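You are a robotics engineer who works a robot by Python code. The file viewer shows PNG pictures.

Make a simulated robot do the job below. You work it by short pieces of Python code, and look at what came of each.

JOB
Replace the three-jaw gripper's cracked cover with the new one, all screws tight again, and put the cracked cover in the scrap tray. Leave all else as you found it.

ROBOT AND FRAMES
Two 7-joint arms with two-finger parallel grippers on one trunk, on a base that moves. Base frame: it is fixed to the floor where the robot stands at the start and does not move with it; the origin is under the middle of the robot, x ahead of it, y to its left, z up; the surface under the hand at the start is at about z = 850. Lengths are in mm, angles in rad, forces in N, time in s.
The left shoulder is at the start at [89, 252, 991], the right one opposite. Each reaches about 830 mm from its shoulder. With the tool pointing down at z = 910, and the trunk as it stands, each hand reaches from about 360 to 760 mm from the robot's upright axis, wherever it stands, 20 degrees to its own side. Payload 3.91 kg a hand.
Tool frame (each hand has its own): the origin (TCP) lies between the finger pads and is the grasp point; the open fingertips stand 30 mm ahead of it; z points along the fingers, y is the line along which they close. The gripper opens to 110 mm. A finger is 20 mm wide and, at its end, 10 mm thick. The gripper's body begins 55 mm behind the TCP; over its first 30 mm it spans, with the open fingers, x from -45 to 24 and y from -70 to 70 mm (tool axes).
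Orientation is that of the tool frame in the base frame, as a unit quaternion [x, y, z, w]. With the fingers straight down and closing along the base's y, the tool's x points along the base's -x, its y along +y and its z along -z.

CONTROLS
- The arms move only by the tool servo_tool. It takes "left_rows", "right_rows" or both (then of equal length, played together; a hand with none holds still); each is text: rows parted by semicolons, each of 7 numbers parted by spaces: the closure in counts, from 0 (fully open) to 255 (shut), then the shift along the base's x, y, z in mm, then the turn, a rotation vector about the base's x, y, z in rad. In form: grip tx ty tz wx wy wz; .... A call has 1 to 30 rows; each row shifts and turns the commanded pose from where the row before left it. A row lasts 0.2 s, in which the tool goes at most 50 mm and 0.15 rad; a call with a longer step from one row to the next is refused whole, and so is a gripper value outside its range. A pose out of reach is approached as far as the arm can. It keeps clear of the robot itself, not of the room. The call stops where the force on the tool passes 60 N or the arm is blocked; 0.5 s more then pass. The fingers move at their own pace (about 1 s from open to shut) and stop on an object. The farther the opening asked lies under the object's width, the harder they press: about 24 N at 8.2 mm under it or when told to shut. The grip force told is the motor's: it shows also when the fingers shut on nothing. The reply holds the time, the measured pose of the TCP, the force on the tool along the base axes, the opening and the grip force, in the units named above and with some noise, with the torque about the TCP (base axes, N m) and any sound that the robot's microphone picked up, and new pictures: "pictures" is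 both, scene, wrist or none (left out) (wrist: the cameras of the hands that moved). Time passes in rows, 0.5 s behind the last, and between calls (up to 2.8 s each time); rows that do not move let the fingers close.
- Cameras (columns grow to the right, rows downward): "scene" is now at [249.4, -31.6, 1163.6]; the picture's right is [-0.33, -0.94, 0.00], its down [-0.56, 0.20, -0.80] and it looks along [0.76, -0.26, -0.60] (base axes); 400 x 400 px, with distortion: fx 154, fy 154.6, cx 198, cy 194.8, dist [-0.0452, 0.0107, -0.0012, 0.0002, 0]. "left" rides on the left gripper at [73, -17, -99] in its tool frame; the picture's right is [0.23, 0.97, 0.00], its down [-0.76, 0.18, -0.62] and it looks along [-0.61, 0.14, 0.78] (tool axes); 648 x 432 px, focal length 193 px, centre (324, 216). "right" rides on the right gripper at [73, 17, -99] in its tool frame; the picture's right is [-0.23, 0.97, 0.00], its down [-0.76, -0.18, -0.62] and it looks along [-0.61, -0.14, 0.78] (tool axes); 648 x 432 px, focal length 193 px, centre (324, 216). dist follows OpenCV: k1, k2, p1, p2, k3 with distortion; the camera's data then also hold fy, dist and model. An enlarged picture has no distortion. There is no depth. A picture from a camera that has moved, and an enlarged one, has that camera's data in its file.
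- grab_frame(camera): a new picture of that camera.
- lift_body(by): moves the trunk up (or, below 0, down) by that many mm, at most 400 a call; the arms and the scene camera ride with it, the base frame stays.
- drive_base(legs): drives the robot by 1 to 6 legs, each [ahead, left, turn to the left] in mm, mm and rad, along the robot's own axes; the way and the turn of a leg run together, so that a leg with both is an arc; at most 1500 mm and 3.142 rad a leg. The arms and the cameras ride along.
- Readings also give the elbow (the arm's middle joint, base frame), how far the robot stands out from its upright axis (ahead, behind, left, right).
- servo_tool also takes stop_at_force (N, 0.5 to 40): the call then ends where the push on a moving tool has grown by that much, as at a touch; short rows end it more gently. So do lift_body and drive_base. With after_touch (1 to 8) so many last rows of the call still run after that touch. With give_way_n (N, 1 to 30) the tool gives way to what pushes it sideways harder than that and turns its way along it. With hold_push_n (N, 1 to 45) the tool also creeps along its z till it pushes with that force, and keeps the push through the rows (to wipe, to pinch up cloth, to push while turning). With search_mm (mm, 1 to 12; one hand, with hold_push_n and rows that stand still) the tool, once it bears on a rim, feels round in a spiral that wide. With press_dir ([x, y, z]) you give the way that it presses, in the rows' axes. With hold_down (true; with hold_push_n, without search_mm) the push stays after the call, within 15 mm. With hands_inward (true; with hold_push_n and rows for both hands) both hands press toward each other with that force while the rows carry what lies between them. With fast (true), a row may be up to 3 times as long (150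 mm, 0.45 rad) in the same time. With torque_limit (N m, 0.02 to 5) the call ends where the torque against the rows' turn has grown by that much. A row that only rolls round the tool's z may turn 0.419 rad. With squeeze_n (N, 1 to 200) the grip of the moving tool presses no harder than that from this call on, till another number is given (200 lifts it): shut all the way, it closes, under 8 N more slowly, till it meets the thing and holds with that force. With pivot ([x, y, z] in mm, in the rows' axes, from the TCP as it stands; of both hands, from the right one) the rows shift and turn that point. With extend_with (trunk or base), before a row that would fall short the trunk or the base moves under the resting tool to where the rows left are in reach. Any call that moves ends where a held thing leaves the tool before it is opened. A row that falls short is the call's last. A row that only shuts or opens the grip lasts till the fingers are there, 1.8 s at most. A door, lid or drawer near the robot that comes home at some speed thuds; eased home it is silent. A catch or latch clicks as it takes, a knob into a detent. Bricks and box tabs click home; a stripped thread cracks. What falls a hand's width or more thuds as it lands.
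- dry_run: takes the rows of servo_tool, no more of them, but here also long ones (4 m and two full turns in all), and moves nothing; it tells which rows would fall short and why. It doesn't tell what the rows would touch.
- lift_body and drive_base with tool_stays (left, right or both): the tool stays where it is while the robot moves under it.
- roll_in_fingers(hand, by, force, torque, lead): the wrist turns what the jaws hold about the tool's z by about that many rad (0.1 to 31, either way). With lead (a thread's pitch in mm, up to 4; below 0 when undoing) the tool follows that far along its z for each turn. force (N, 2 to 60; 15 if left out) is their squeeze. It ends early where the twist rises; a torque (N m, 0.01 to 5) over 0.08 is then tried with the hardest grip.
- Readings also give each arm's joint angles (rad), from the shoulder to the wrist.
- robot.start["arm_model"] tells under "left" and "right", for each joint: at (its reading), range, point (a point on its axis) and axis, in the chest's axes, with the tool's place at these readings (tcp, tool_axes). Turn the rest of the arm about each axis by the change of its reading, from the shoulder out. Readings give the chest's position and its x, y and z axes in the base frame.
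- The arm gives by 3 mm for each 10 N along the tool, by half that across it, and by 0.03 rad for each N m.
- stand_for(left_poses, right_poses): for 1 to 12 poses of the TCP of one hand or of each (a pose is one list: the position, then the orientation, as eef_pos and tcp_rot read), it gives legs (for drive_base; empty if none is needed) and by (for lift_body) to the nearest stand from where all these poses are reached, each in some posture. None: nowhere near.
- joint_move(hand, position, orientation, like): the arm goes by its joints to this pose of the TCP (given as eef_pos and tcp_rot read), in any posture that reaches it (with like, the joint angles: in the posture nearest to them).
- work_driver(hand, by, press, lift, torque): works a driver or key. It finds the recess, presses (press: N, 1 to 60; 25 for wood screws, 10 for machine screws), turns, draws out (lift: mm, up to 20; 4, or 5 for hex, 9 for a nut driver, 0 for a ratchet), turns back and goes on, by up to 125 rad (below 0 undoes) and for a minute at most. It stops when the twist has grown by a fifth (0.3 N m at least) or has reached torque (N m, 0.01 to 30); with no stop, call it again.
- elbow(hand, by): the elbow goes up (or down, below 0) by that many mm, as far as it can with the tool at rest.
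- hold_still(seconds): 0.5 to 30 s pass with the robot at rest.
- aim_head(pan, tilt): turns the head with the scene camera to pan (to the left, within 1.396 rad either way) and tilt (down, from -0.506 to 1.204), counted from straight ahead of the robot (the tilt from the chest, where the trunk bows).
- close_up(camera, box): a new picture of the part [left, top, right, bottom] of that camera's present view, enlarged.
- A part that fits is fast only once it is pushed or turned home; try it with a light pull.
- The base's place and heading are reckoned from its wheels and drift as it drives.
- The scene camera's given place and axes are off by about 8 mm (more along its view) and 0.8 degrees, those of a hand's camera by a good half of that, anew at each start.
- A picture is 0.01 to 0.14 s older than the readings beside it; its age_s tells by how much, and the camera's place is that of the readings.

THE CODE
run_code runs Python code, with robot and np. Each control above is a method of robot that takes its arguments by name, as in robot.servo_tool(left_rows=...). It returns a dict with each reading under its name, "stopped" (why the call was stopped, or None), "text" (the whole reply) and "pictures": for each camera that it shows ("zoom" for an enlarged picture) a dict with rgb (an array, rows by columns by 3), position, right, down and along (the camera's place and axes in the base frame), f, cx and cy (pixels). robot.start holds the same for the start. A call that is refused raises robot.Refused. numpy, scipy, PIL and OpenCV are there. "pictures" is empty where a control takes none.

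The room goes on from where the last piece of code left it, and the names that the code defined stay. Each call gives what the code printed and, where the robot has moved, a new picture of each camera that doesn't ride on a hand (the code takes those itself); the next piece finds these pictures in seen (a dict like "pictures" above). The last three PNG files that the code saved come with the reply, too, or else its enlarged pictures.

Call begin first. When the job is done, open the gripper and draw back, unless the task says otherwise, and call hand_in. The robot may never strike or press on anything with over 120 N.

Request:
begin()

```text
The code runs in /workdir/runs/start0.
time_s: 0.0
left_eef_pos: [429.0, 47.6, 1032.6]
left_tcp_rot: [0.0, 1.0, 0.0, 0.0]
left_wrist_force: [0.6, -0.3, -0.2]
left_ft_torque: [0.02, 0.0, 0.0]
left_finger_gap: 110.2
left_finger_force: 0.1
left_joint angles: [2.449, 0.288, -1.138, 1.737, -1.223, 2.011, -1.564]
left_elbow: [402.9, 320.2, 1085.7]
right_eef_pos: [341.2, -265.8, 1040.3]
right_tcp_rot: [0.0, 1.0, 0.0, 0.0]
right_wrist_force: [0.0, -0.6, -0.7]
right_ft_torque: [0.01, 0.0, 0.02]
right_finger_gap: 110.1
right_finger_force: 0.1
right_joint angles: [2.632, 1.037, -1.183, 2.192, -0.897, 2.011, -1.784]
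right_elbow: [260.6, -522.2, 1081.8]
trunk travel left (down, up): [-250.0, 264.0]
robot x, y, heading: [0.3, 5.1, -0.005]
stands out: [491.0, 321.0, 389.0, 596.0]
chest position: [73.3, -0.4, 1002.9]
chest axes: [[0.8068, 0.0, -0.5908], [0.0, 1.0, 0.0], [0.5908, 0.0, 0.8068]]
head pan, tilt: [-0.335, 0.637]
at 0 s; pictures: scene
```

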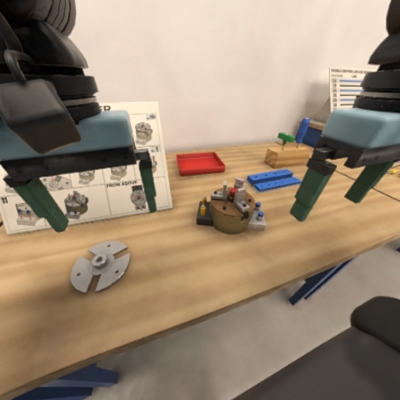

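```python
from PIL import Image
import numpy as np
print(robot.start.keys())
print(robot.start['arm_model'])
def save(p,name):
    Image.fromarray(p['rgb']).save(name)
r=robot.close_up(camera='scene',box=[180,160,280,260]); save(r['pictures']['zoom'],'a.png'); print(r['text'])
r=robot.grab_frame(camera='left'); save(r['pictures']['left'],'b.png')
r=robot.grab_frame(camera='right'); save(r['pictures']['right'],'c.png')
print({k:v for k,v in r['pictures']['right'].items() if k!='rgb'})
```

```text
dict_keys(['stopped', 'text', 'time_s', 'left_eef_pos', 'left_tcp_rot', 'left_wrist_force', 'left_ft_torque', 'left_finger_gap', 'left_finger_force', 'left_joint angles', 'left_elbow', 'right_eef_pos', 'right_tcp_rot', 'right_wrist_force', 'right_ft_torque', 'right_finger_gap', 'right_finger_force', 'right_joint angles', 'right_elbow', 'trunk travel left (down, up)', 'robot x, y, heading', 'stands out', 'chest position', 'chest axes', 'head pan, tilt', 'pictures', 'arm_model'])
{'left': {'at': [2.44905, 0.28868, -1.13726, 1.73643, -1.22382, 2.00992, -1.56382], 'range': [[-1.15192, 2.96706], [-0.40143, 2.56563], [-2.56563, 2.56563], [0.03491, 2.51327], [-2.86234, 2.86234], [-2.00713, 2.00713], [-3.00197, 3.00197]], 'point': [[20.0, 182.0, 0.0], [20.0, 252.0, 0.0], [81.1, 280.4, 73.7], [219.0, 320.7, 259.5], [211.0, 235.8, 317.0], [157.3, 46.8, 387.9], [189.8, 46.8, 343.5]], 'axis': [[0.0, -1.0, 0.0], [-0.7696, 0.0, 0.6385], [-0.6121, -0.2848, -0.7377], [0.7748, -0.4027, -0.4874], [0.257, 0.9049, -0.3392], [0.8067, -0.0076, 0.5909], [-0.591, 0.0003, 0.8067]], 'slides': [False, False, False, False, False, False, False], 'tcp': [269.6, 46.7, 234.6], 'tool_axes': [[-0.8067, 0.0006, -0.591], [0.0007, 1.0, 0.0001], [0.591, -0.0003, -0.8067]]}, 'right': {'at': [2.63231, 1.0362, -1.18386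, 2.19178, -0.8964, 2.00992, -1.78373], 'range': [[-1.15192, 2.96706], [-0.40143, 2.56563], [-2.56563, 2.56563], [0.03491, 2.51327], [-2.86234, 2.86234], [-2.00713, 2.00713], [-3.00197, 3.00197]], 'point': [[20.0, -182.0, 0.0], [20.0, -252.0, 0.0], [44.8, -337.9, 44.4], [104.4, -524.2, 174.4], [102.0, -450.0, 245.5], [81.9, -265.3, 340.9], [114.4, -265.3, 296.6]], 'axis': [[0.0, -1.0, 0.0], [0.8731, 0.0, -0.4876], [0.2484, -0.8605, 0.4448], [-0.9669, -0.1923, 0.168], [-0.0966, 0.8844, 0.4566], [-0.7883, 0.2121, -0.5775], [0.591, 0.0002, -0.8067]], 'slides': [False, False, False, False, False, False, False], 'tcp': [194.2, -265.2, 187.7], 'tool_axes': [[-0.8067, 0.0007, -0.591], [0.0005, 1.0, 0.0006], [0.591, 0.0002, -0.8067]]}}
3.93 times; it has an f, cx and cy of its own
{'position': array([ 266.8, -249.3, 1138.5]), 'right': array([0.2295, 0.9733, 0.    ]), 'down': array([ 0.7609, -0.1795,  0.6236]), 'along': array([ 0.6069, -0.1432, -0.7818]), 'f': 193.1, 'cx': 324.0, 'cy': 216.0, 'age_s': 0.114}
at 0 s; pictures: a.png, b.png, c.png
```

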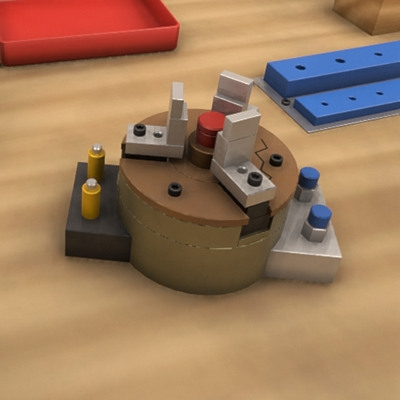

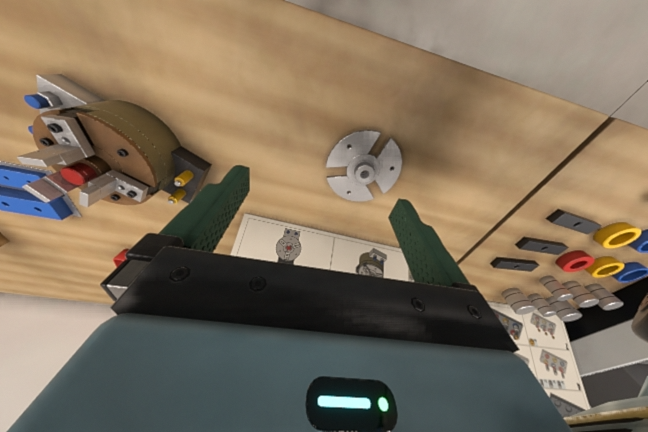

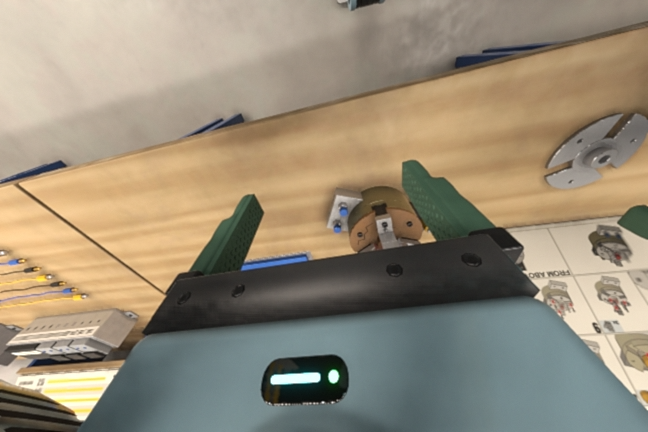

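```python
from scipy.spatial.transform import Rotation as Rot
import cv2, time
S={}
def upd(r):
    for k,v in r.items():
        if k not in('pictures','text'): S[k]=v
    return r
upd(robot.start)
def pose(h): return np.array(S[h+'_eef_pos'],float), Rot.from_quat(S[h+'_tcp_rot'])
G={'left':0,'right':0}
def rows_for(h,p=None,R=None,grip=None,step=40,rstep=0.12,nmin=1):
    p0,R0=pose(h)
    d=np.zeros(3) if p is None else np.array(p,float)-p0
    w=np.zeros(3) if R is None else (R*R0.inv()).as_rotvec()
    n=max(nmin,int(np.ceil(np.linalg.norm(d)/step)),int(np.ceil(np.linalg.norm(w)/rstep)))
    g=G[h] if grip is None else grip
    return [[g,*(d/n),*(w/n)]]*n
def fmt(rows): return '; '.join('%d %.3f %.3f %.3f %.5f %.5f %.5f'%tuple(r) for r in rows)
def brief(h,r=None):
    p,R=pose(h)
    print(h,'pos',np.round(p,1),'q',np.round(R.as_quat(),4),'F',S[h+'_wrist_force'],'T',S[h+'_ft_torque'],'gap',S[h+'_finger_gap'],'gf',S[h+'_finger_force'],'t',S['time_s'], 'STOP:'+str(r['stopped']) if r and r['stopped'] else '')
def servo(h,rows,quiet=False,**kw):
    r=upd(robot.servo_tool(**{h+'_rows':fmt(rows)},**kw)); G[h]=rows[-1][0]
    if not quiet: brief(h,r)
    return r
def move(h,p=None,R=None,grip=None,step=40,rstep=0.12,nmin=1,quiet=False,**kw):
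    rows=rows_for(h,p,R,grip,step,rstep,nmin)
    for i in range(0,len(rows),30):
        r=servo(h,rows[i:i+30],quiet=quiet,**kw)
        if r['stopped']: break
    return r
def zoom(cam,box,name=None):
    r=robot.close_up(camera=cam,box=[int(b) for b in box]); p=r['pictures']['zoom']
    if name: save(p,name)
    return p
def grab(cam,name=None):
    p=robot.grab_frame(camera=cam)['pictures'][cam]
    if name: save(p,name)
    return p
r=move('left',[400,300,1100])
r=upd(robot.aim_head(pan=0.15,tilt=0.35)); print(r['text'])
```

```text
left pos [ 404.6  291.  1095.8] q [ 0.001  1.    -0.001  0.   ] F [0.1, -0.7, 0.3] T [-0.01, 0.05, 0.0] gap 110.2 gf 0.1 t 1.9 
time_s: 3.2
left_eef_pos: [404.4, 290.8, 1095.9]
left_tcp_rot: [0.0, 1.0, 0.0, 0.0]
left_wrist_force: [-0.6, 0.5, -0.4]
left_ft_torque: [0.0, -0.02, 0.03]
left_finger_gap: 110.2
left_finger_force: 0.0
left_joint angles: [2.946, 0.97, -1.562, 1.855, -0.948, 2.019, -2.108]
left_elbow: [246.5, 508.2, 1135.7]
right_eef_pos: [341.2, -265.8, 1040.3]
right_tcp_rot: [0.0, 1.0, 0.0, 0.0]
right_wrist_force: [0.1, -1.0, 0.1]
right_ft_torque: [0.0, 0.02, 0.02]
right_finger_gap: 110.1
right_finger_force: 0.1
right_joint angles: [2.632, 1.037, -1.183, 2.192, -0.897, 2.011, -1.784]
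right_elbow: [260.6, -522.2, 1081.8]
trunk travel left (down, up): [-250.0, 264.0]
robot x, y, heading: [0.3, 5.1, -0.005]
stands out: [455.0, 321.0, 577.0, 596.0]
chest position: [73.3, -0.4, 1003.0]
chest axes: [[0.8069, 0.0, -0.5907], [0.0, 1.0, 0.0], [0.5907, 0.0, 0.8069]]
head pan, tilt: [0.15, 0.349]
at 3 s; pictures: scene
```

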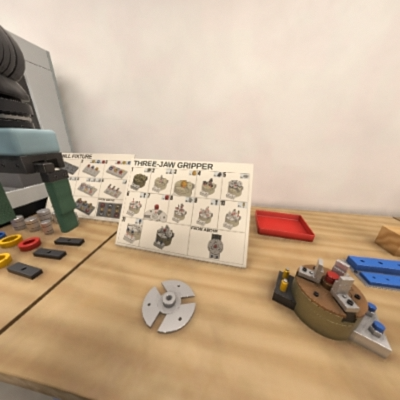

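```python
def big(p,name,s=2):
    im=Image.fromarray(p['rgb']); im.resize((im.width*s,im.height*s),Image.LANCZOS).save(name)
big(zoom('scene',[110,150,260,275]),'a.png')
big(zoom('scene',[122,160,190,228]),'b.png')
big(zoom('scene',[185,160,253,228]),'c.png')
```

```text
at 3 s; pictures: a.png, b.png, c.png
```

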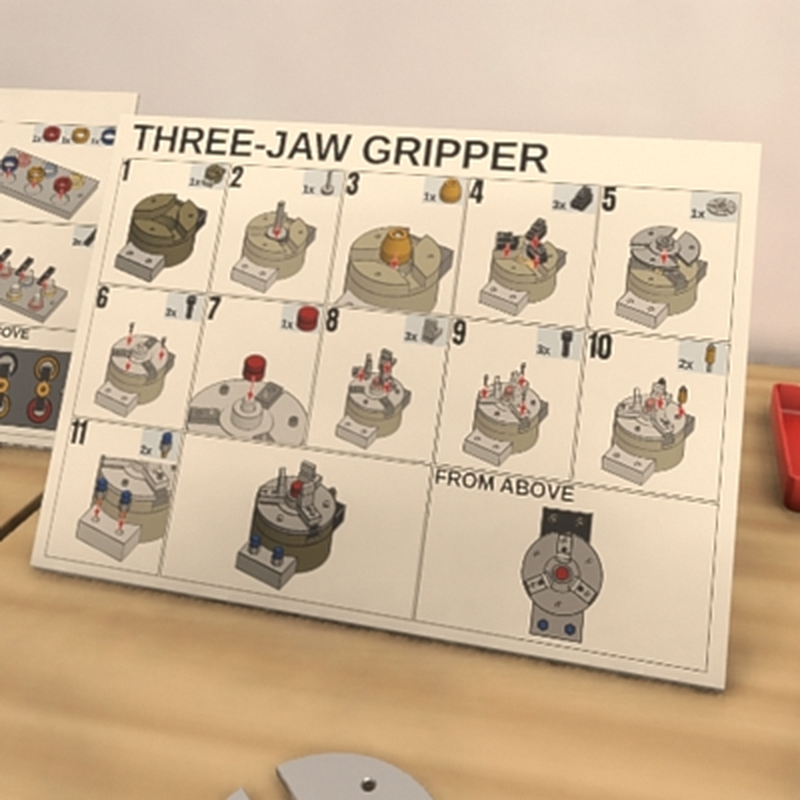

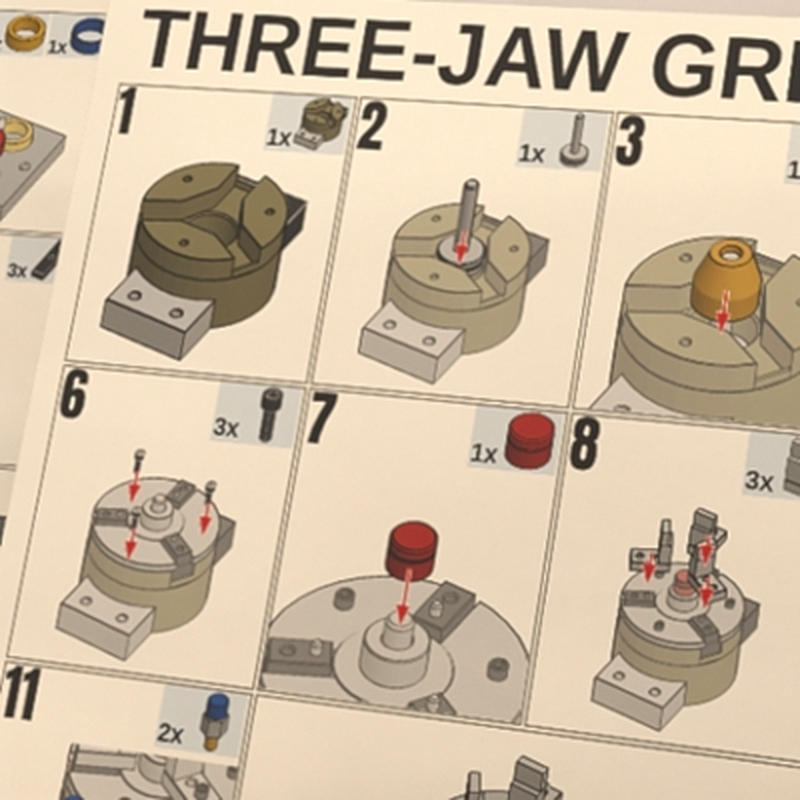

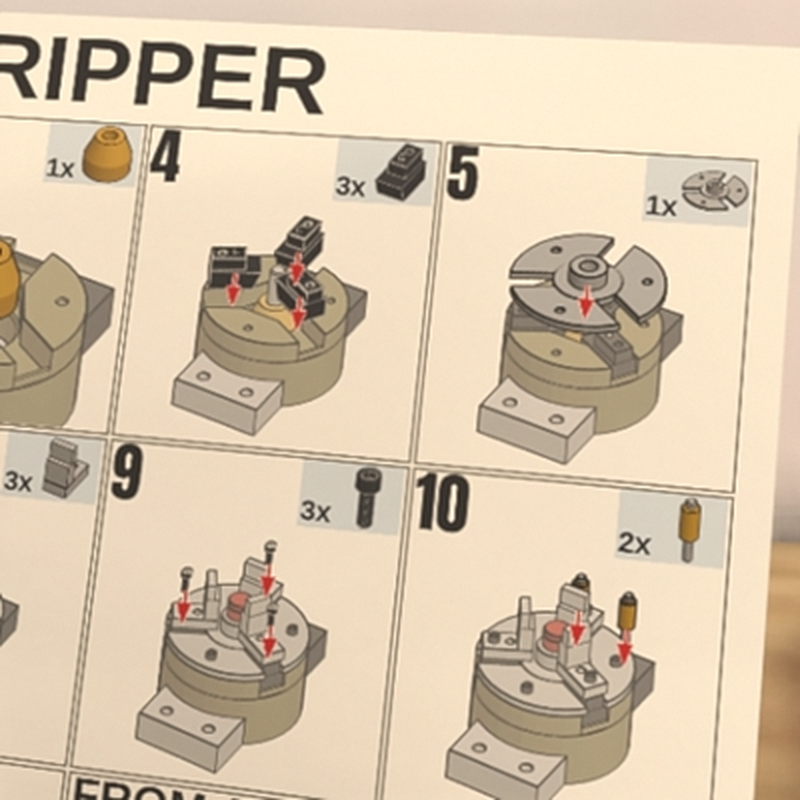

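```python
big(zoom('scene',[135,215,195,260]),'a.png')
big(zoom('scene',[190,220,240,270]),'b.png')
big(zoom('scene',[140,190,200,235]),'c.png')
```

```text
at 3 s; pictures: a.png, b.png, c.png
```

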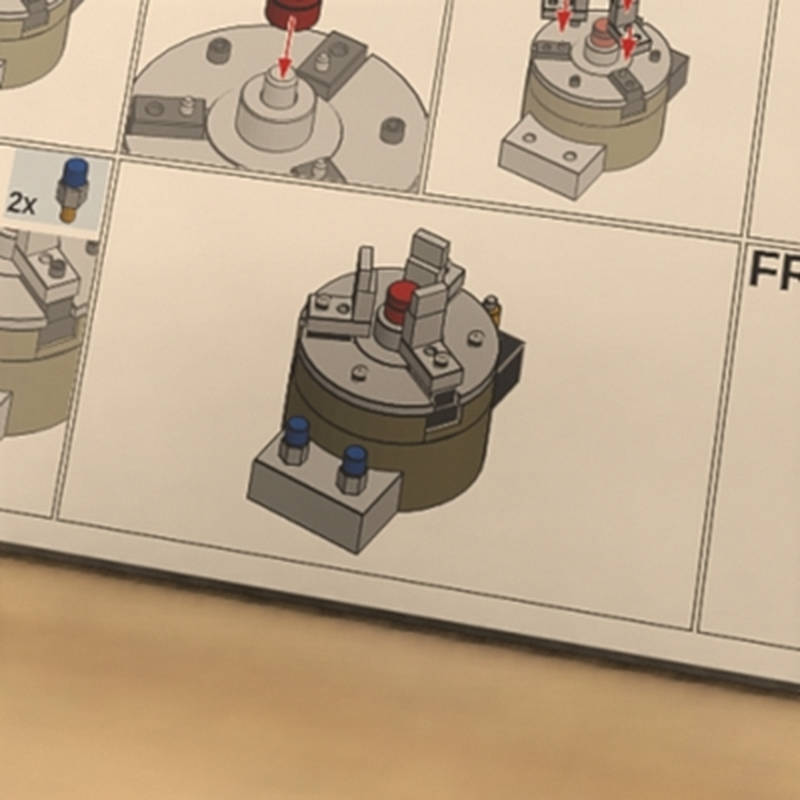

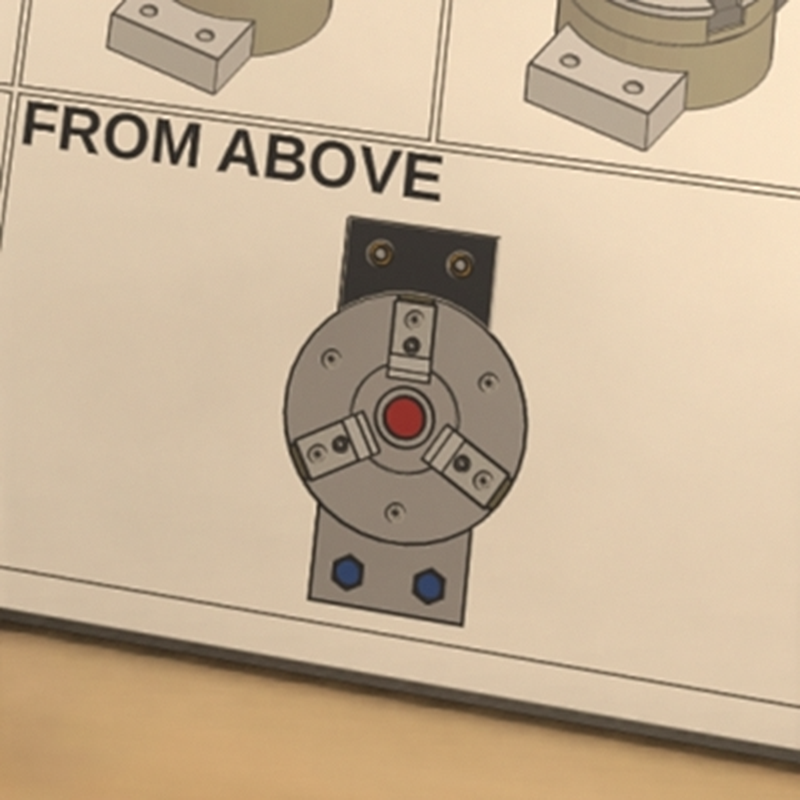

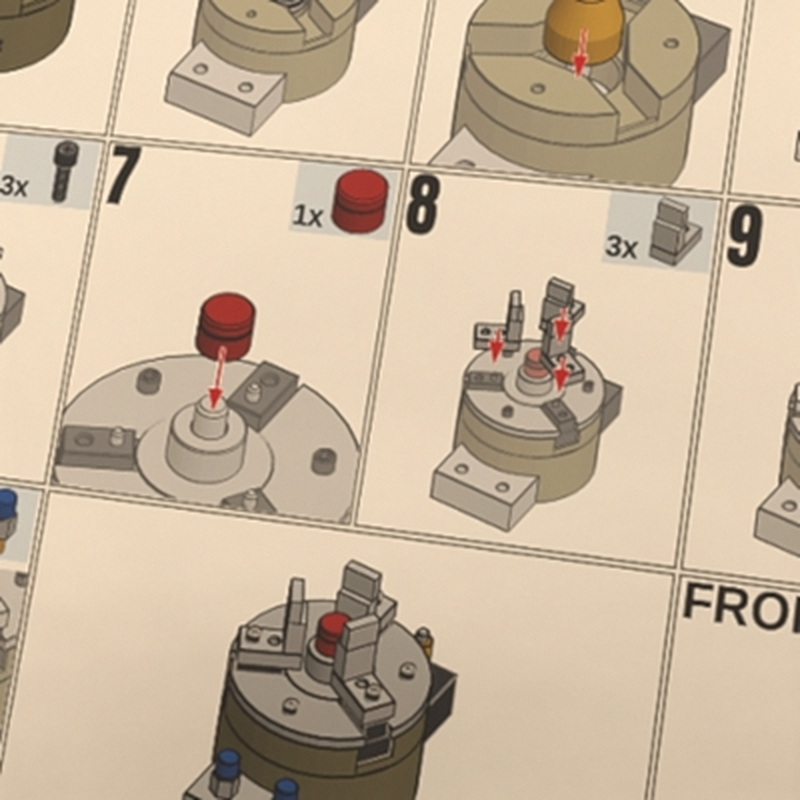

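```python
r=move('right',[300,-420,1120])
r=upd(robot.aim_head(pan=-0.6,tilt=0.45))
p=r['pictures']['scene']; print({k:v for k,v in p.items() if k!='rgb'})
big(p,'a.png')
```

```text
right pos [ 328.8 -307.5 1060.1] q [ 0.     1.     0.001 -0.001] F [-0.8, 0.1, 0.2] T [-0.02, -0.01, 0.03] gap 110.1 gf 0.1 t 4.0 
{'position': array([ 243.3,  -57.4, 1180. ]), 'right': array([-0.5662, -0.8243,  0.    ]), 'down': array([-0.3587,  0.2464, -0.9004]), 'along': array([ 0.7422, -0.5097, -0.4351]), 'f': 154.0, 'cx': 198.0, 'cy': 194.8, 'fy': 154.6, 'dist': array([-0.0452,  0.0107, -0.0012,  0.0002,  0.    ]), 'model': 'radial', 'age_s': 0.124}
at 6 s; pictures: scene, a.png
```

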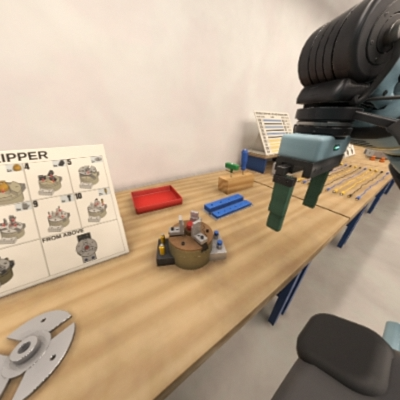

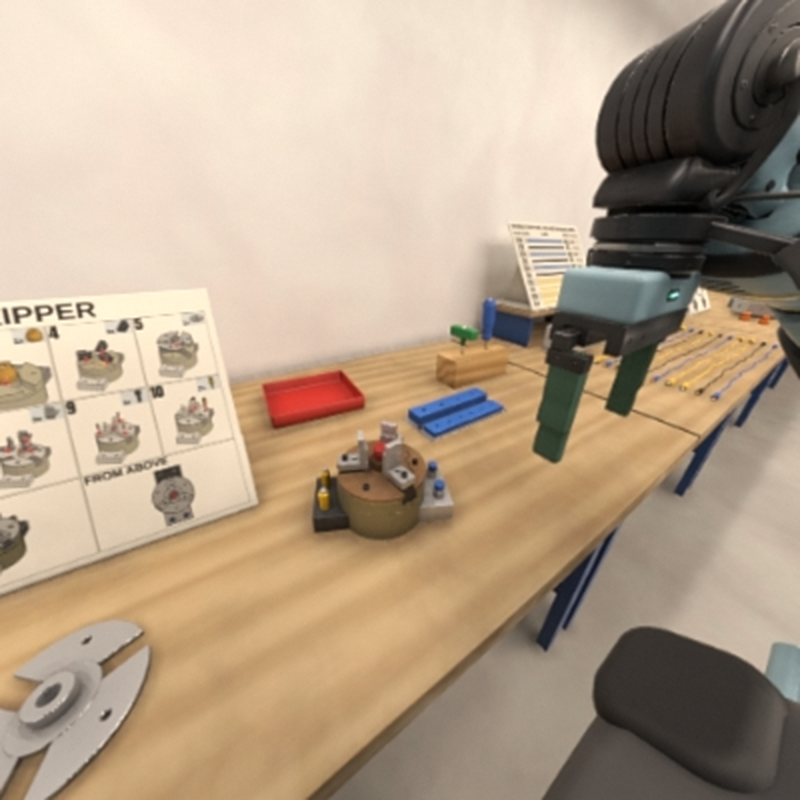

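```python
big(zoom('scene',[205,140,272,207]),'a.png')
big(zoom('scene',[195,180,262,235]),'b.png')
pz=zoom('scene',[155,200,232,277]); big(pz,'c.png')
print(robot.dry_run(right_rows='0 0 -100 0 0 0 0; 0 0 0 60 0 0 0')['text'])
print(S)
```

```text
right hand would fall short: row 1, 2 (row 1: joint 1, 6 at its end (1 is at the shoulder); short by 97.0 mm and 0.0 rad; another posture of the arm reaches the last pose; with extend_with the robot looks for a place from which the rows are in reach)
{'stopped': None, 'time_s': 5.5, 'left_eef_pos': [404.4, 290.8, 1095.9], 'left_tcp_rot': [0.0, 1.0, 0.0, 0.0], 'left_wrist_force': [-0.4, -0.1, 0.5], 'left_ft_torque': [0.01, 0.03, -0.01], 'left_finger_gap': 110.2, 'left_finger_force': 0.0, 'left_joint angles': [2.951, 0.969, -1.56, 1.852, -0.944, 2.023, -2.108], 'left_elbow': [245.9, 509.5, 1134.5], 'right_eef_pos': [328.3, -308.9, 1059.8], 'right_tcp_rot': [0.0, 1.0, 0.0, 0.0], 'right_wrist_force': [0.7, -0.2, -0.5], 'right_ft_torque': [-0.01, 0.02, 0.06], 'right_finger_gap': 110.1, 'right_finger_force': 0.1, 'right_joint angles': [2.95, 1.169, -1.47, 2.154, -0.838, 2.019, -1.965], 'right_elbow': [205.1, -546.2, 1098.8], 'trunk travel left (down, up)': [-250.0, 264.0], 'robot x, y, heading': [0.3, 5.1, -0.005], 'stands out': [455.0, 321.0, 577.0, 615.0], 'chest position': [74.5, 0.4, 1000.5], 'chest axes': [[0.8057, 0.0, -0.5923], [0.0, 1.0, 0.0], [0.5923, 0.0, 0.8057]], 'head pan, tilt': [-0.602, 0.45], 'arm_model': {'left': {'at': [2.44905, 0.28868, -1.13726, 1.73643, -1.22382, 2.00992, -1.56382], 'range': [[-1.15192, 2.96706], [-0.40143, 2.56563], [-2.56563, 2.56563], [0.03491, 2.51327], [-2.86234, 2.86234], [-2.00713, 2.00713], [-3.00197, 3.00197]], 'point': [[20.0, 182.0, 0.0], [20.0, 252.0, 0.0], [81.1, 280.4, 73.7], [219.0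, 320.7, 259.5], [211.0, 235.8, 317.0], [157.3, 46.8, 387.9], [189.8, 46.8, 343.5]], 'axis': [[0.0, -1.0, 0.0], [-0.7696, 0.0, 0.6385], [-0.6121, -0.2848, -0.7377], [0.7748, -0.4027, -0.4874], [0.257, 0.9049, -0.3392], [0.8067, -0.0076, 0.5909], [-0.591, 0.0003, 0.8067]], 'slides': [False, False, False, False, False, False, False], 'tcp': [269.6, 46.7, 234.6], 'tool_axes': [[-0.8067, 0.0006, -0.591], [0.0007, 1.0, 0.0001], [0.591, -0.0003, -0.8067]]}, 'right': {'at': [2.63231, 1.0362, -1.18386, 2.19178, -0.8964, 2.00992, -1.78373], 'range': [[-1.15192, 2.96706], [-0.40143, 2.56563], [-2.56563, 2.56563], [0.03491, 2.51327], [-2.86234, 2.86234], [-2.00713, 2.00713], [-3.00197, 3.00197]], 'point': [[20.0, -182.0, 0.0], [20.0, -252.0, 0.0], [44.8, -337.9, 44.4], [104.4, -524.2, 174.4], [102.0, -450.0, 245.5], [81.9, -265.3, 340.9], [114.4, -265.3, 296.6]], 'axis': [[0.0, -1.0, 0.0], [0.8731, 0.0, -0.4876], [0.2484, -0.8605, 0.4448], [-0.9669, -0.1923, 0.168], [-0.0966, 0.8844, 0.4566], [-0.7883, 0.2121, -0.5775], [0.591, 0.0002, -0.8067]], 'slides': [False, False, False, False, False, False, False], 'tcp': [194.2, -265.2, 187.7], 'tool_axes': [[-0.8067, 0.0007, -0.591], [0.0005, 1.0, 0.0006], [0.591, 0.0002, -0.8067]]}}, 'left hand out of reach, approached as far as the arm can': 'row 7 (row 7: joint 1, 6 at its end (1 is at the shoulder); short by 11.0 mm and 0.0 rad)', "left joints allow a turn about the tool's z of": [0.873, -5.061], 'right hand out of reach, approached as far as the arm can': 'row 2 (row 2: joint 1, 6 at its end (1 is at the shoulder); short by 22.0 mm and 0.0 rad)', "right joints allow a turn about the tool's z of": [4.887, -1.047]}
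at 6 s; pictures: scene, a.png, b.png, c.png
```

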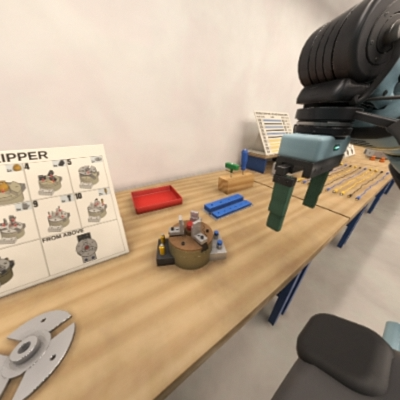

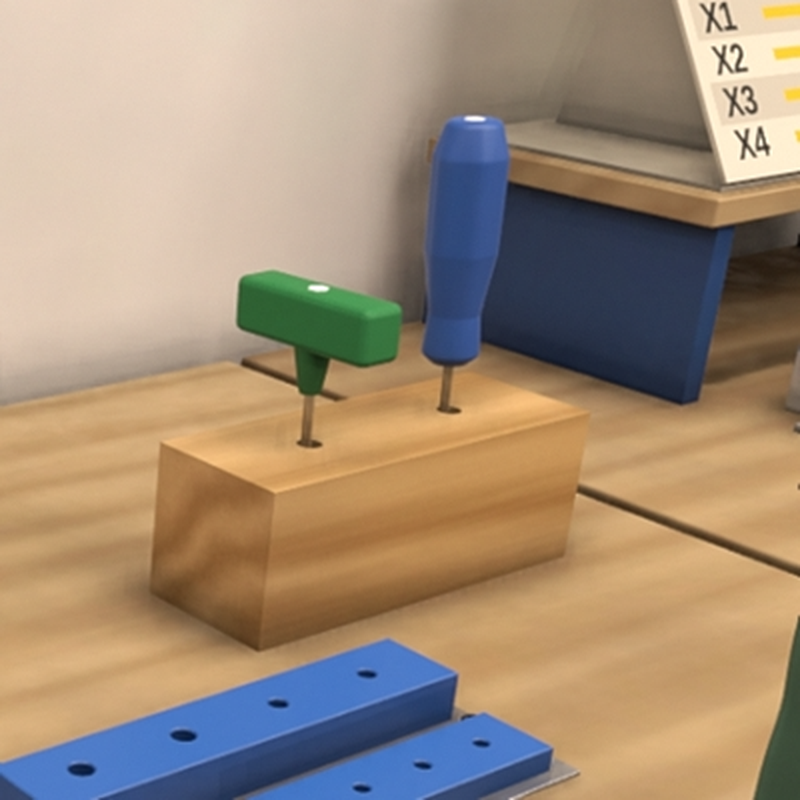

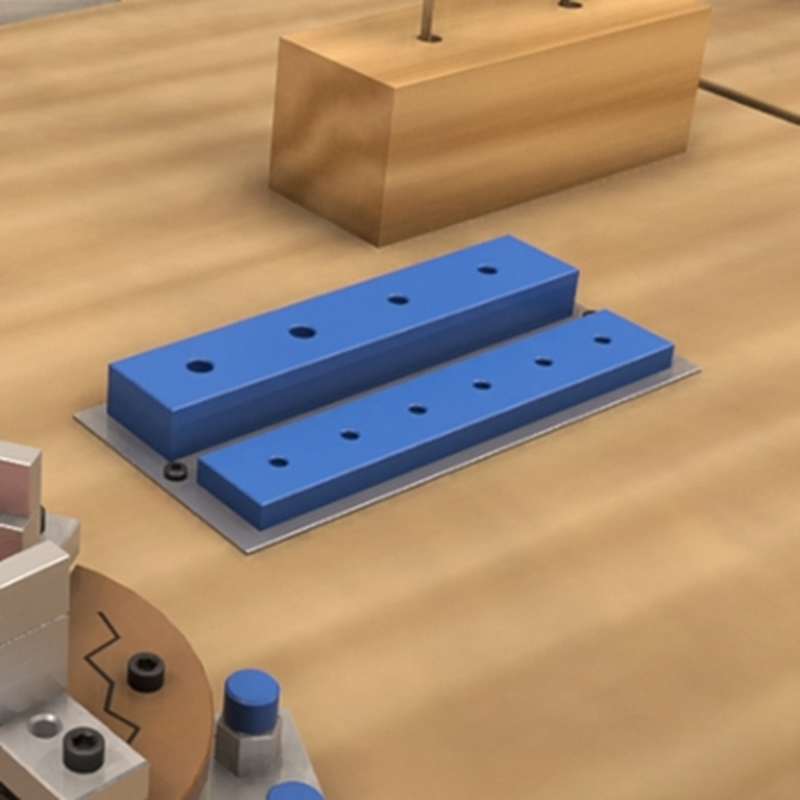

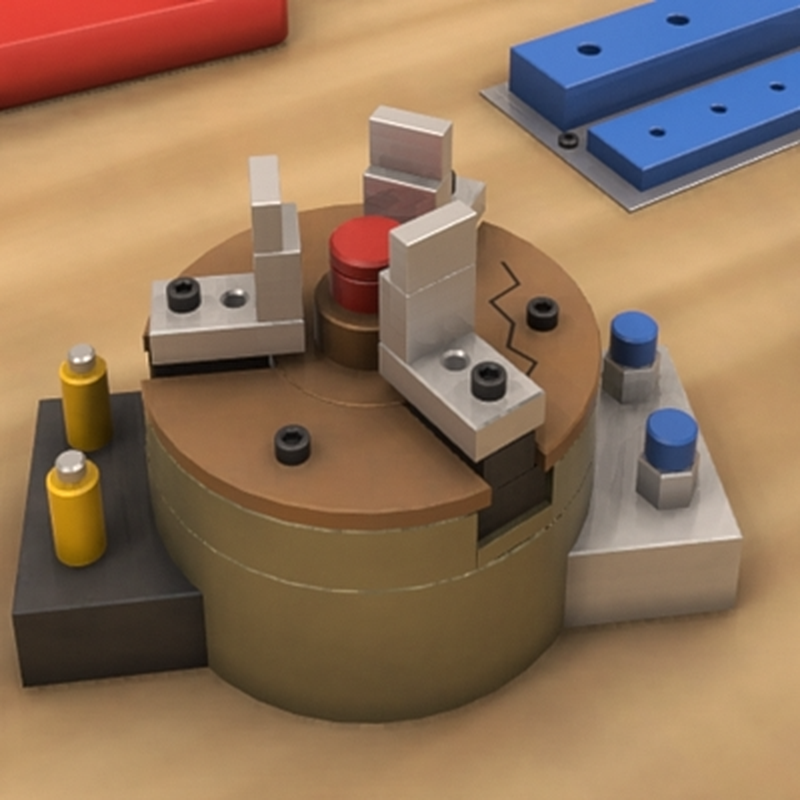

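```python
def ray(p,u,v):
    if 'dist' in p and p.get('dist') is not None:
        K=np.array([[p['f'],0,p['cx']],[0,p.get('fy',p['f']),p['cy']],[0,0,1]])
        x,y=cv2.undistortPoints(np.array([[[u,v]]],float),K,np.array(p['dist']))[0,0]
    else:
        x=(u-p['cx'])/p['f']; y=(v-p['cy'])/p.get('fy',p['f'])
    d=x*np.array(p['right'])+y*np.array(p['down'])+np.array(p['along'])
    return np.array(p['position'],float),d/np.linalg.norm(d)
def onz(p,u,v,z):
    o,d=ray(p,u,v); return o+d*(z-o[2])/d[2]
p=seen['scene']
for n,(u,v,z) in dict(grip=(190,232,915),newcov=(25,350,860),tray=(156,200,850),holder=(229,208,860),block=(236,176,905),blockfl=(227,193.5,850),blockfr=(252.5,186,850),edge1=(155,398,850),edge2=(349,218,850),sheetR=(128,251,850),sheetL=(0,297,850),wall=(118,192,850)).items():
    print(n,onz(p,u,v,z).round(0))
print({k:v for k,v in pz.items() if k!='rgb'})
```

```text
grip [ 522. -223.  915.]
newcov [481. 110. 860.]
tray [ 871. -253.  850.]
holder [ 616. -467.  860.]
block [ 789. -686.  905.]
blockfl [ 736. -572.  850.]
blockfr [ 726. -760.  850.]
edge1 [324. -43. 850.]
edge2 [ 306. -807.  850.]
sheetR [618. -74. 850.]
sheetL [633. 184. 850.]
wall [1068. -121.  850.]
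{'position': array([ 243.3,  -57.4, 1180. ]), 'right': array([-0.5662, -0.8243,  0.    ]), 'down': array([-0.3587,  0.2464, -0.9004]), 'along': array([ 0.7422, -0.5097, -0.4351]), 'f': 787.0, 'cx': 223.4, 'cy': -26.2, 'age_s': 0.124}
at 6 s; pictures: none, as the robot has not moved
```

```python
r=upd(robot.aim_head(pan=-1.1,tilt=1.1)); big(r['pictures']['scene'],'a.png')
r=upd(robot.aim_head(pan=0,tilt=1.2)); big(r['pictures']['scene'],'b.png')
```

```text
at 9 s; pictures: scene, a.png, b.png
```

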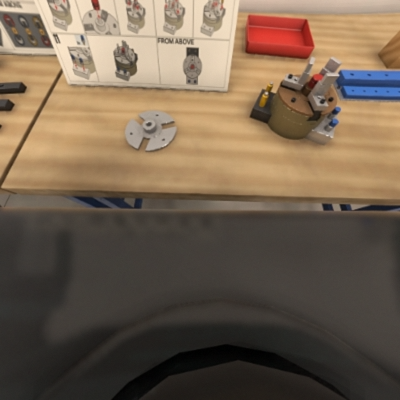

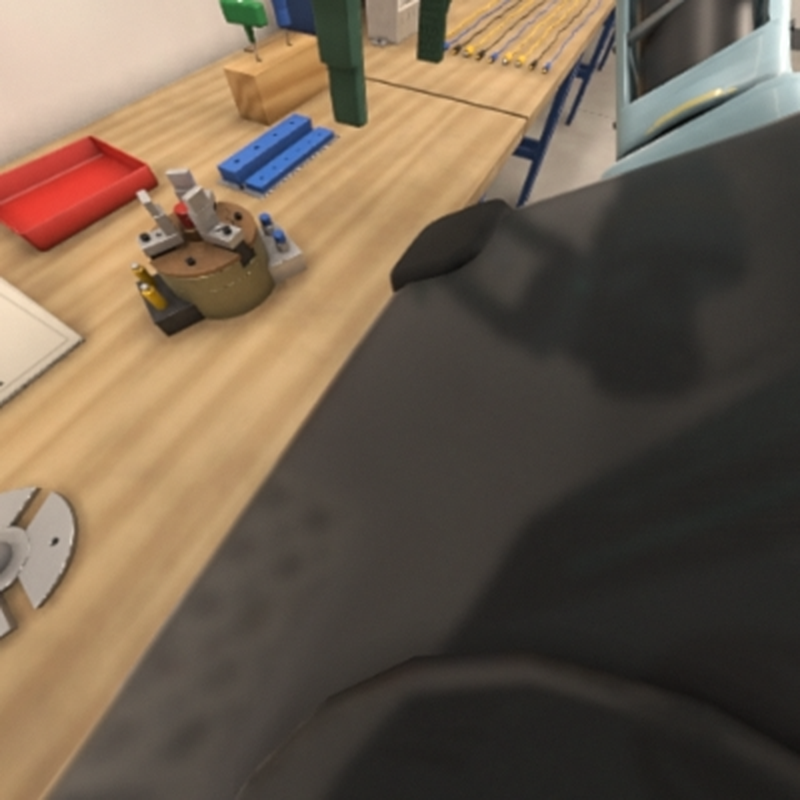

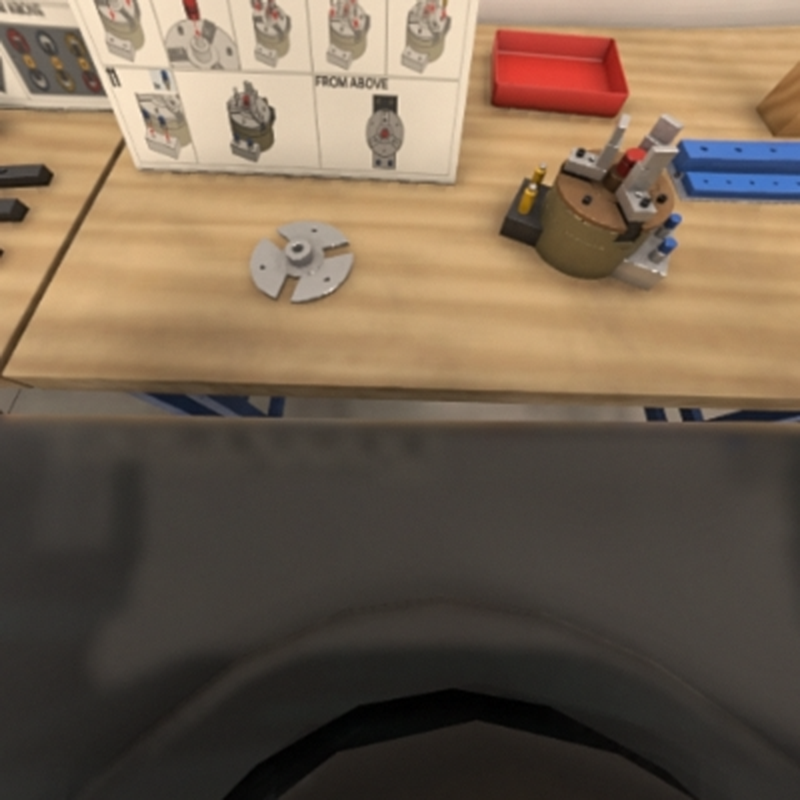

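```python
AM=robot.start['arm_model']
def fk(h,q,cp=None,ca=None):
    m=AM[h]; cp=np.array(S['chest position']) if cp is None else cp; ca=np.array(S['chest axes']) if ca is None else ca
    R=np.eye(3); t=np.zeros(3); pts=[]
    for i in range(7):
        a=np.array(m['axis'][i]); a=a/np.linalg.norm(a); p=np.array(m['point'][i])
        pts.append(R@p+t)
        Ri=Rot.from_rotvec(a*(q[i]-m['at'][i])).as_matrix()
        t=t+R@(p-Ri@p); R=R@Ri
    P=R@np.array(m['tcp'])+t; T=R@np.array(m['tool_axes']).T
    C=ca.T
    return cp+C@P, C@T, [cp+C@x for x in pts]
for h in('left','right'):
    P,T,pts=fk(h,S[h+'_joint angles']); print(P.round(1),S[h+'_eef_pos'],T.round(3),np.round(pts))
r=upd(robot.lift_body(by=150)); print(r['text'])
r=upd(robot.aim_head(pan=-0.4,tilt=0.6))
```

```text
[ 405.2  291.3 1094.1] [404.4, 290.8, 1095.9] [[-1.     0.     0.002]
 [ 0.     1.    -0.001]
 [-0.002 -0.001 -1.   ]] [[  91.  182.  989.]
 [  91.  252.  989.]
 [ 132.  335. 1027.]
 [ 247.  510. 1134.]
 [ 309.  453. 1192.]
 [ 405.  292. 1284.]
 [ 405.  291. 1229.]]
[ 328.5 -307.4 1059.2] [328.3, -308.9, 1059.8] [[-1.     0.001  0.002]
 [ 0.001  1.    -0.   ]
 [-0.002 -0.    -1.   ]] [[  91. -182.  989.]
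 [  91. -252.  989.]
 [ 119. -343. 1015.]
 [ 204. -546. 1098.]
 [ 256. -481. 1159.]
 [ 328. -307. 1249.]
 [ 328. -307. 1194.]]
time_s: 11.1
left_eef_pos: [403.5, 289.0, 1243.7]
left_tcp_rot: [0.0, 1.0, -0.001, 0.0]
left_wrist_force: [-0.4, 0.2, 0.8]
left_ft_torque: [0.0, 0.03, -0.02]
left_finger_gap: 110.2
left_finger_force: 0.0
left_joint angles: [2.786, 0.922, -1.604, 1.765, -0.981, 2.011, -2.171]
left_elbow: [234.2, 497.8, 1287.9]
right_eef_pos: [329.5, -306.7, 1211.2]
right_tcp_rot: [0.001, 1.0, 0.0, -0.001]
right_wrist_force: [0.6, 0.3, 0.2]
right_ft_torque: [-0.02, 0.02, -0.01]
right_finger_gap: 110.1
right_finger_force: 0.1
right_joint angles: [2.782, 1.122, -1.522, 2.068, -0.892, 2.012, -2.028]
right_elbow: [190.0, -538.3, 1252.6]
trunk travel left (down, up): [-400.0, 114.0]
robot x, y, heading: [0.3, 5.1, -0.005]
stands out: [455.0, 291.0, 568.0, 607.0]
chest position: [45.9, -0.9, 1143.9]
chest axes: [[0.8923, 0.0, -0.4514], [0.0, 1.0, 0.0], [0.4514, 0.0, 0.8923]]
head pan, tilt: [0.0, 1.201]
at 12 s; pictures: scene
```

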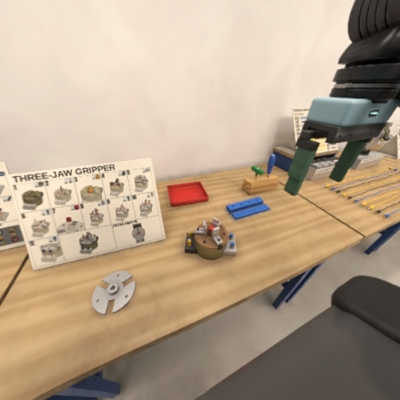

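```python
from scipy.optimize import least_squares
DOWN=Rot.from_quat([0,1,0,0])
def Rz(a): return Rot.from_rotvec([0,0,a])
def down(a): return Rz(a)*DOWN
def ik(h,p,R,q0=None,cp=None,ca=None,w=0.02):
    rg=np.array(AM[h]['range']); mid=rg.mean(1); half=(rg[:,1]-rg[:,0])/2
    q0=np.array(S[h+'_joint angles']) if q0 is None else np.array(q0)
    q0=np.clip(q0,rg[:,0]+1e-3,rg[:,1]-1e-3)
    def f(q):
        P,T,_=fk(h,q,cp,ca)
        return np.r_[(P-p)/10,Rot.from_matrix(T@R.as_matrix().T).as_rotvec()*30,w*((q-mid)/half)**3]
    s=least_squares(f,q0,bounds=(rg[:,0],rg[:,1]))
    e=f(s.x)
    return s.x,np.linalg.norm(e[:3])*10,np.min(np.minimum(s.x-rg[:,0],rg[:,1]-s.x))
r=move('left',[430,330,1130])
r=move('right',[400,-330,1130])
print(robot.dry_run(left_rows='0 0 0 0 0 0 2.2')['text'])
r=move('left',None,down(2.2)); print(r['text'])
grab('left','a.png');
```

```text
left pos [ 428.6  327.7 1131.5] q [ 0.     1.    -0.001  0.   ] F [0.1, -0.1, -0.1] T [0.02, 0.04, 0.02] gap 110.2 gf 0.1 t 13.7 
right pos [ 401.1 -330.4 1130.6] q [ 0.001  1.     0.    -0.001] F [0.2, -0.1, -0.1] T [-0.01, -0.02, 0.0] gap 110.1 gf 0.1 t 14.8 
every row is in reach
left pos [ 429.   329.3 1131.3] q [ 0.892 -0.452  0.     0.001] F [0.4, 0.4, 0.5] T [-0.02, 0.01, 0.01] gap 110.2 gf 0.1 t 19.1 
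time_s: 19.1
left_eef_pos: [429.0, 329.3, 1131.3]
left_tcp_rot: [0.892, -0.452, 0.0, 0.001]
left_wrist_force: [0.4, 0.4, 0.5]
left_ft_torque: [-0.02, 0.01, 0.01]
left_finger_gap: 110.2
left_finger_force: 0.1
left_joint angles: [2.77, 1.075, -1.892, 1.916, -1.141, 1.766, -0.112]
left_elbow: [204.2, 532.1, 1249.8]
right_eef_pos: [401.7, -329.9, 1130.8]
right_tcp_rot: [0.001, 1.0, 0.0, 0.0]
right_wrist_force: [0.9, -0.7, -0.4]
right_ft_torque: [0.0, 0.01, -0.02]
right_finger_gap: 110.1
right_finger_force: 0.0
right_joint angles: [2.606, 1.154, -1.646, 2.016, -1.164, 1.864, -2.225]
right_elbow: [203.3, -546.2, 1220.4]
left joints allow a turn about the tool's z of: [2.967, -3.142]
trunk travel left (down, up): [-400.0, 114.0]
robot x, y, heading: [0.3, 5.1, -0.005]
stands out: [512.0, 291.0, 605.0, 613.0]
chest position: [46.1, -0.8, 1143.8]
chest axes: [[0.8915, 0.0, -0.453], [0.0, 1.0, 0.0], [0.453, 0.0, 0.8915]]
head pan, tilt: [-0.398, 0.6]
at 19 s; pictures: scene, a.png
```

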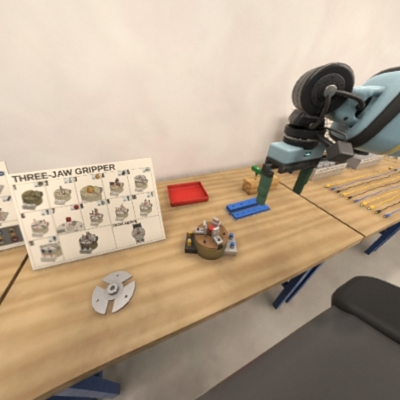

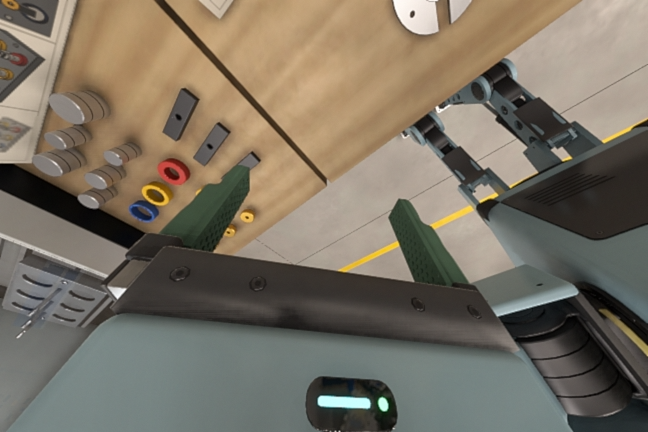

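```python
Rt=Rot.from_rotvec([0,0.5,0])*Rot.from_rotvec([-0.3,0,0])*down(2.6)
print(robot.dry_run(left_rows=fmt(rows_for('left',[330,380,1100],Rt)))['text'])
r=move('left',[330,380,1100],Rt)
p=grab('left'); big(p,'a.png'); pl=p
```

```text
every row is in reach
left pos [ 329.2  382.8 1098.5] q [ 0.9326 -0.2231 -0.1961  0.2051] F [-0.5, 0.3, 0.4] T [0.03, -0.03, 0.02] gap 110.2 gf 0.1 t 21.1
at 21 s; pictures: scene, a.png
```

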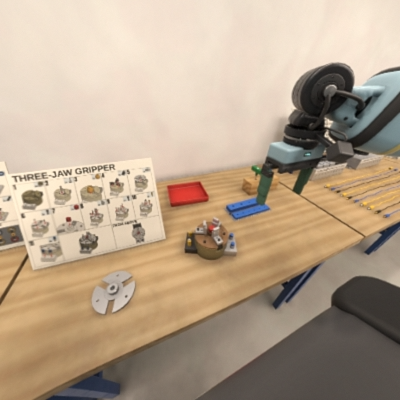

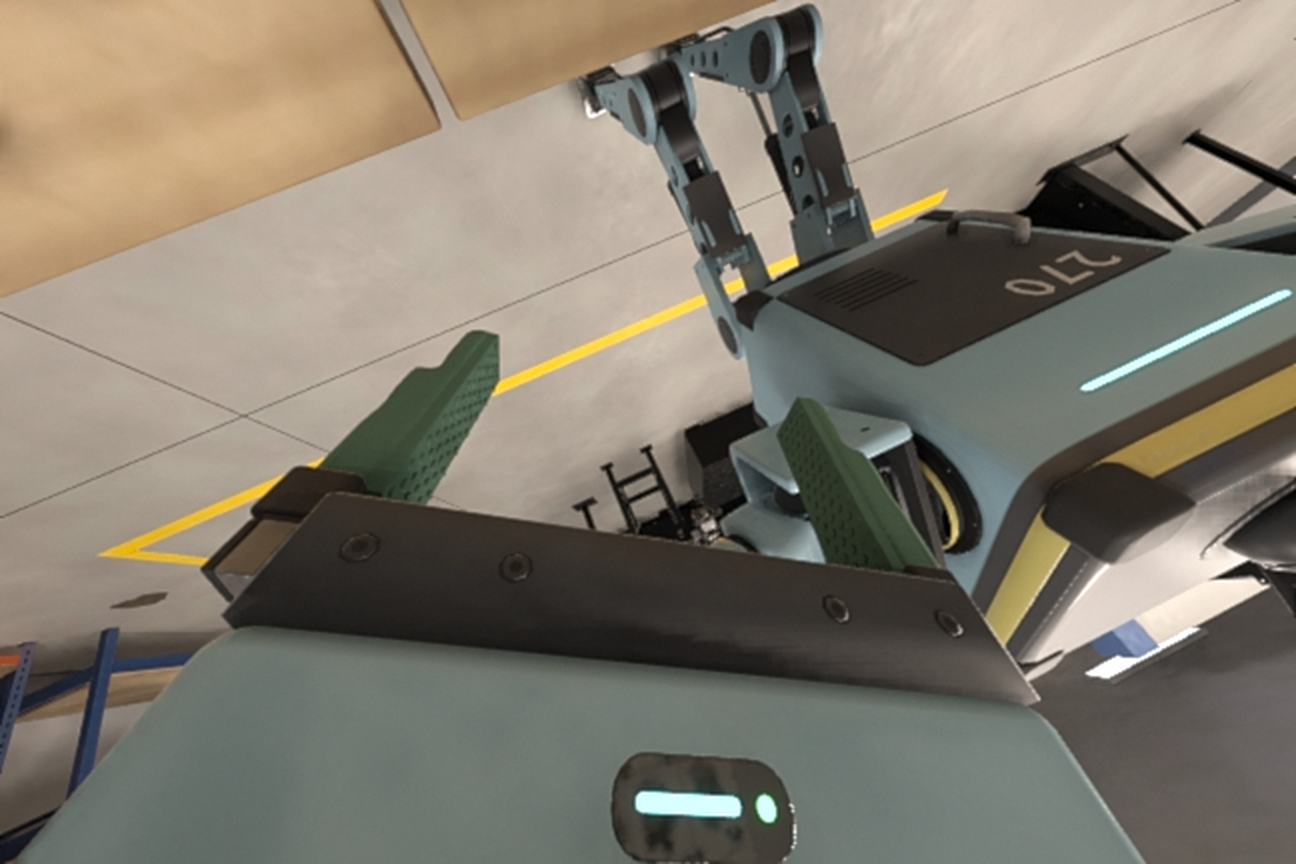

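```python
def ony(p,u,v,y):
    o,d=ray(p,u,v); return o+d*(y-o[1])/d[1]
print('knee',ony(pl,665/2,65/2,100).round(),ony(pl,800/2,10/2,-100).round())
print('chest low',ony(pl,775/2,295/2,70).round(),ony(pl,930/2,215/2,-70).round(), ony(pl,920/2,365/2,100).round())
r=move('left',[430,330,1130],down(1.2))
cp0=np.array(S['chest position']); ca0=np.array(S['chest axes'])
T={'key':[775,-650,960],'grip':[522,-223,930],'gripkey':[522,-223,1050],'holder1':[590,-400,890],'holder6':[590,-520,890],'newcov':[481,110,890],'tray':[850,-250,900]}
for bx,by in[(60,-300),(100,-330),(130,-380)]:
    print(bx,by)
    for n,t in T.items():
        out=[]
        for h in('left','right'):
            q,e,m=ik(h,np.array(t)-[bx,by,0],down(0.6 if h=='right' else -0.6))
            out.append((h,round(e),round(m,2)))
        print('  ',n,out)
print(robot.stand_for(right_poses=[[775,-650,960,0,1,0,0],[522,-223,1050,0,1,0,0]],left_poses=[[590,-520,890,0,1,0,0],[522,-223,930,0,1,0,0]])['text'])
```

```text
knee [121. 100. 443.] [ 142. -100.  493.]
chest low [-86.  70. 775.] [ 59. -70. 865.] [  83.  100. 1044.]
left pos [ 431.7  325.8 1131.3] q [-0.5662  0.8243 -0.003   0.001 ] F [-0.5, 0.5, 0.3] T [0.01, 0.0, 0.04] gap 110.2 gf 0.0 t 24.3 
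60 -300
   key [('left', 192, np.float64(0.0)), ('right', 69, np.float64(0.0))]
   grip [('left', 0, np.float64(0.56)), ('right', 0, np.float64(0.4))]
   gripkey [('left', 0, np.float64(0.41)), ('right', 0, np.float64(0.4))]
   holder1 [('left', 0, np.float64(0.25)), ('right', 0, np.float64(0.41))]
   holder6 [('left', 37, np.float64(0.0)), ('right', 0, np.float64(0.22))]
   newcov [('left', 8, np.float64(0.0)), ('right', 145, np.float64(0.0))]
   tray [('left', 90, np.float64(0.0)), ('right', 108, np.float64(0.0))]
100 -330
   key [('left', 155, np.float64(0.0)), ('right', 47, np.float64(0.0))]
   grip [('left', 0, np.float64(0.48)), ('right', 0, np.float64(0.33))]
   gripkey [('left', 0, np.float64(0.41)), ('right', 0, np.float64(0.33))]
   holder1 [('left', 0, np.float64(0.39)), ('right', 0, np.float64(0.57))]
   holder6 [('left', 5, np.float64(0.0)), ('right', 0, np.float64(0.38))]
   newcov [('left', 16, np.float64(0.0)), ('right', 165, np.float64(0.0))]
   tray [('left', 62, np.float64(0.0)), ('right', 90, np.float64(0.0))]
130 -380
   key [('left', 112, np.float64(0.0)), ('right', 25, np.float64(0.0))]
   grip [('left', 0, np.float64(0.31)), ('right', 0, np.float64(0.18))]
   gripkey [('left', 0, np.float64(0.36)), ('right', 0, np.float64(0.18))]
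   holder1 [('left', 0, np.float64(0.56)), ('right', 0, np.float64(0.62))]
   holder6 [('left', 0, np.float64(0.2)), ('right', 0, np.float64(0.56))]
   newcov [('left', 26, np.float64(0.0)), ('right', 202, np.float64(0.0))]
   tray [('left', 43, np.float64(0.0)), ('right', 86, np.float64(0.0))]
legs: [[225.0, -450.0, 0.0], [0.0, 0.0, 0.262]]
by: 100.0
at 24 s; pictures: scene
```

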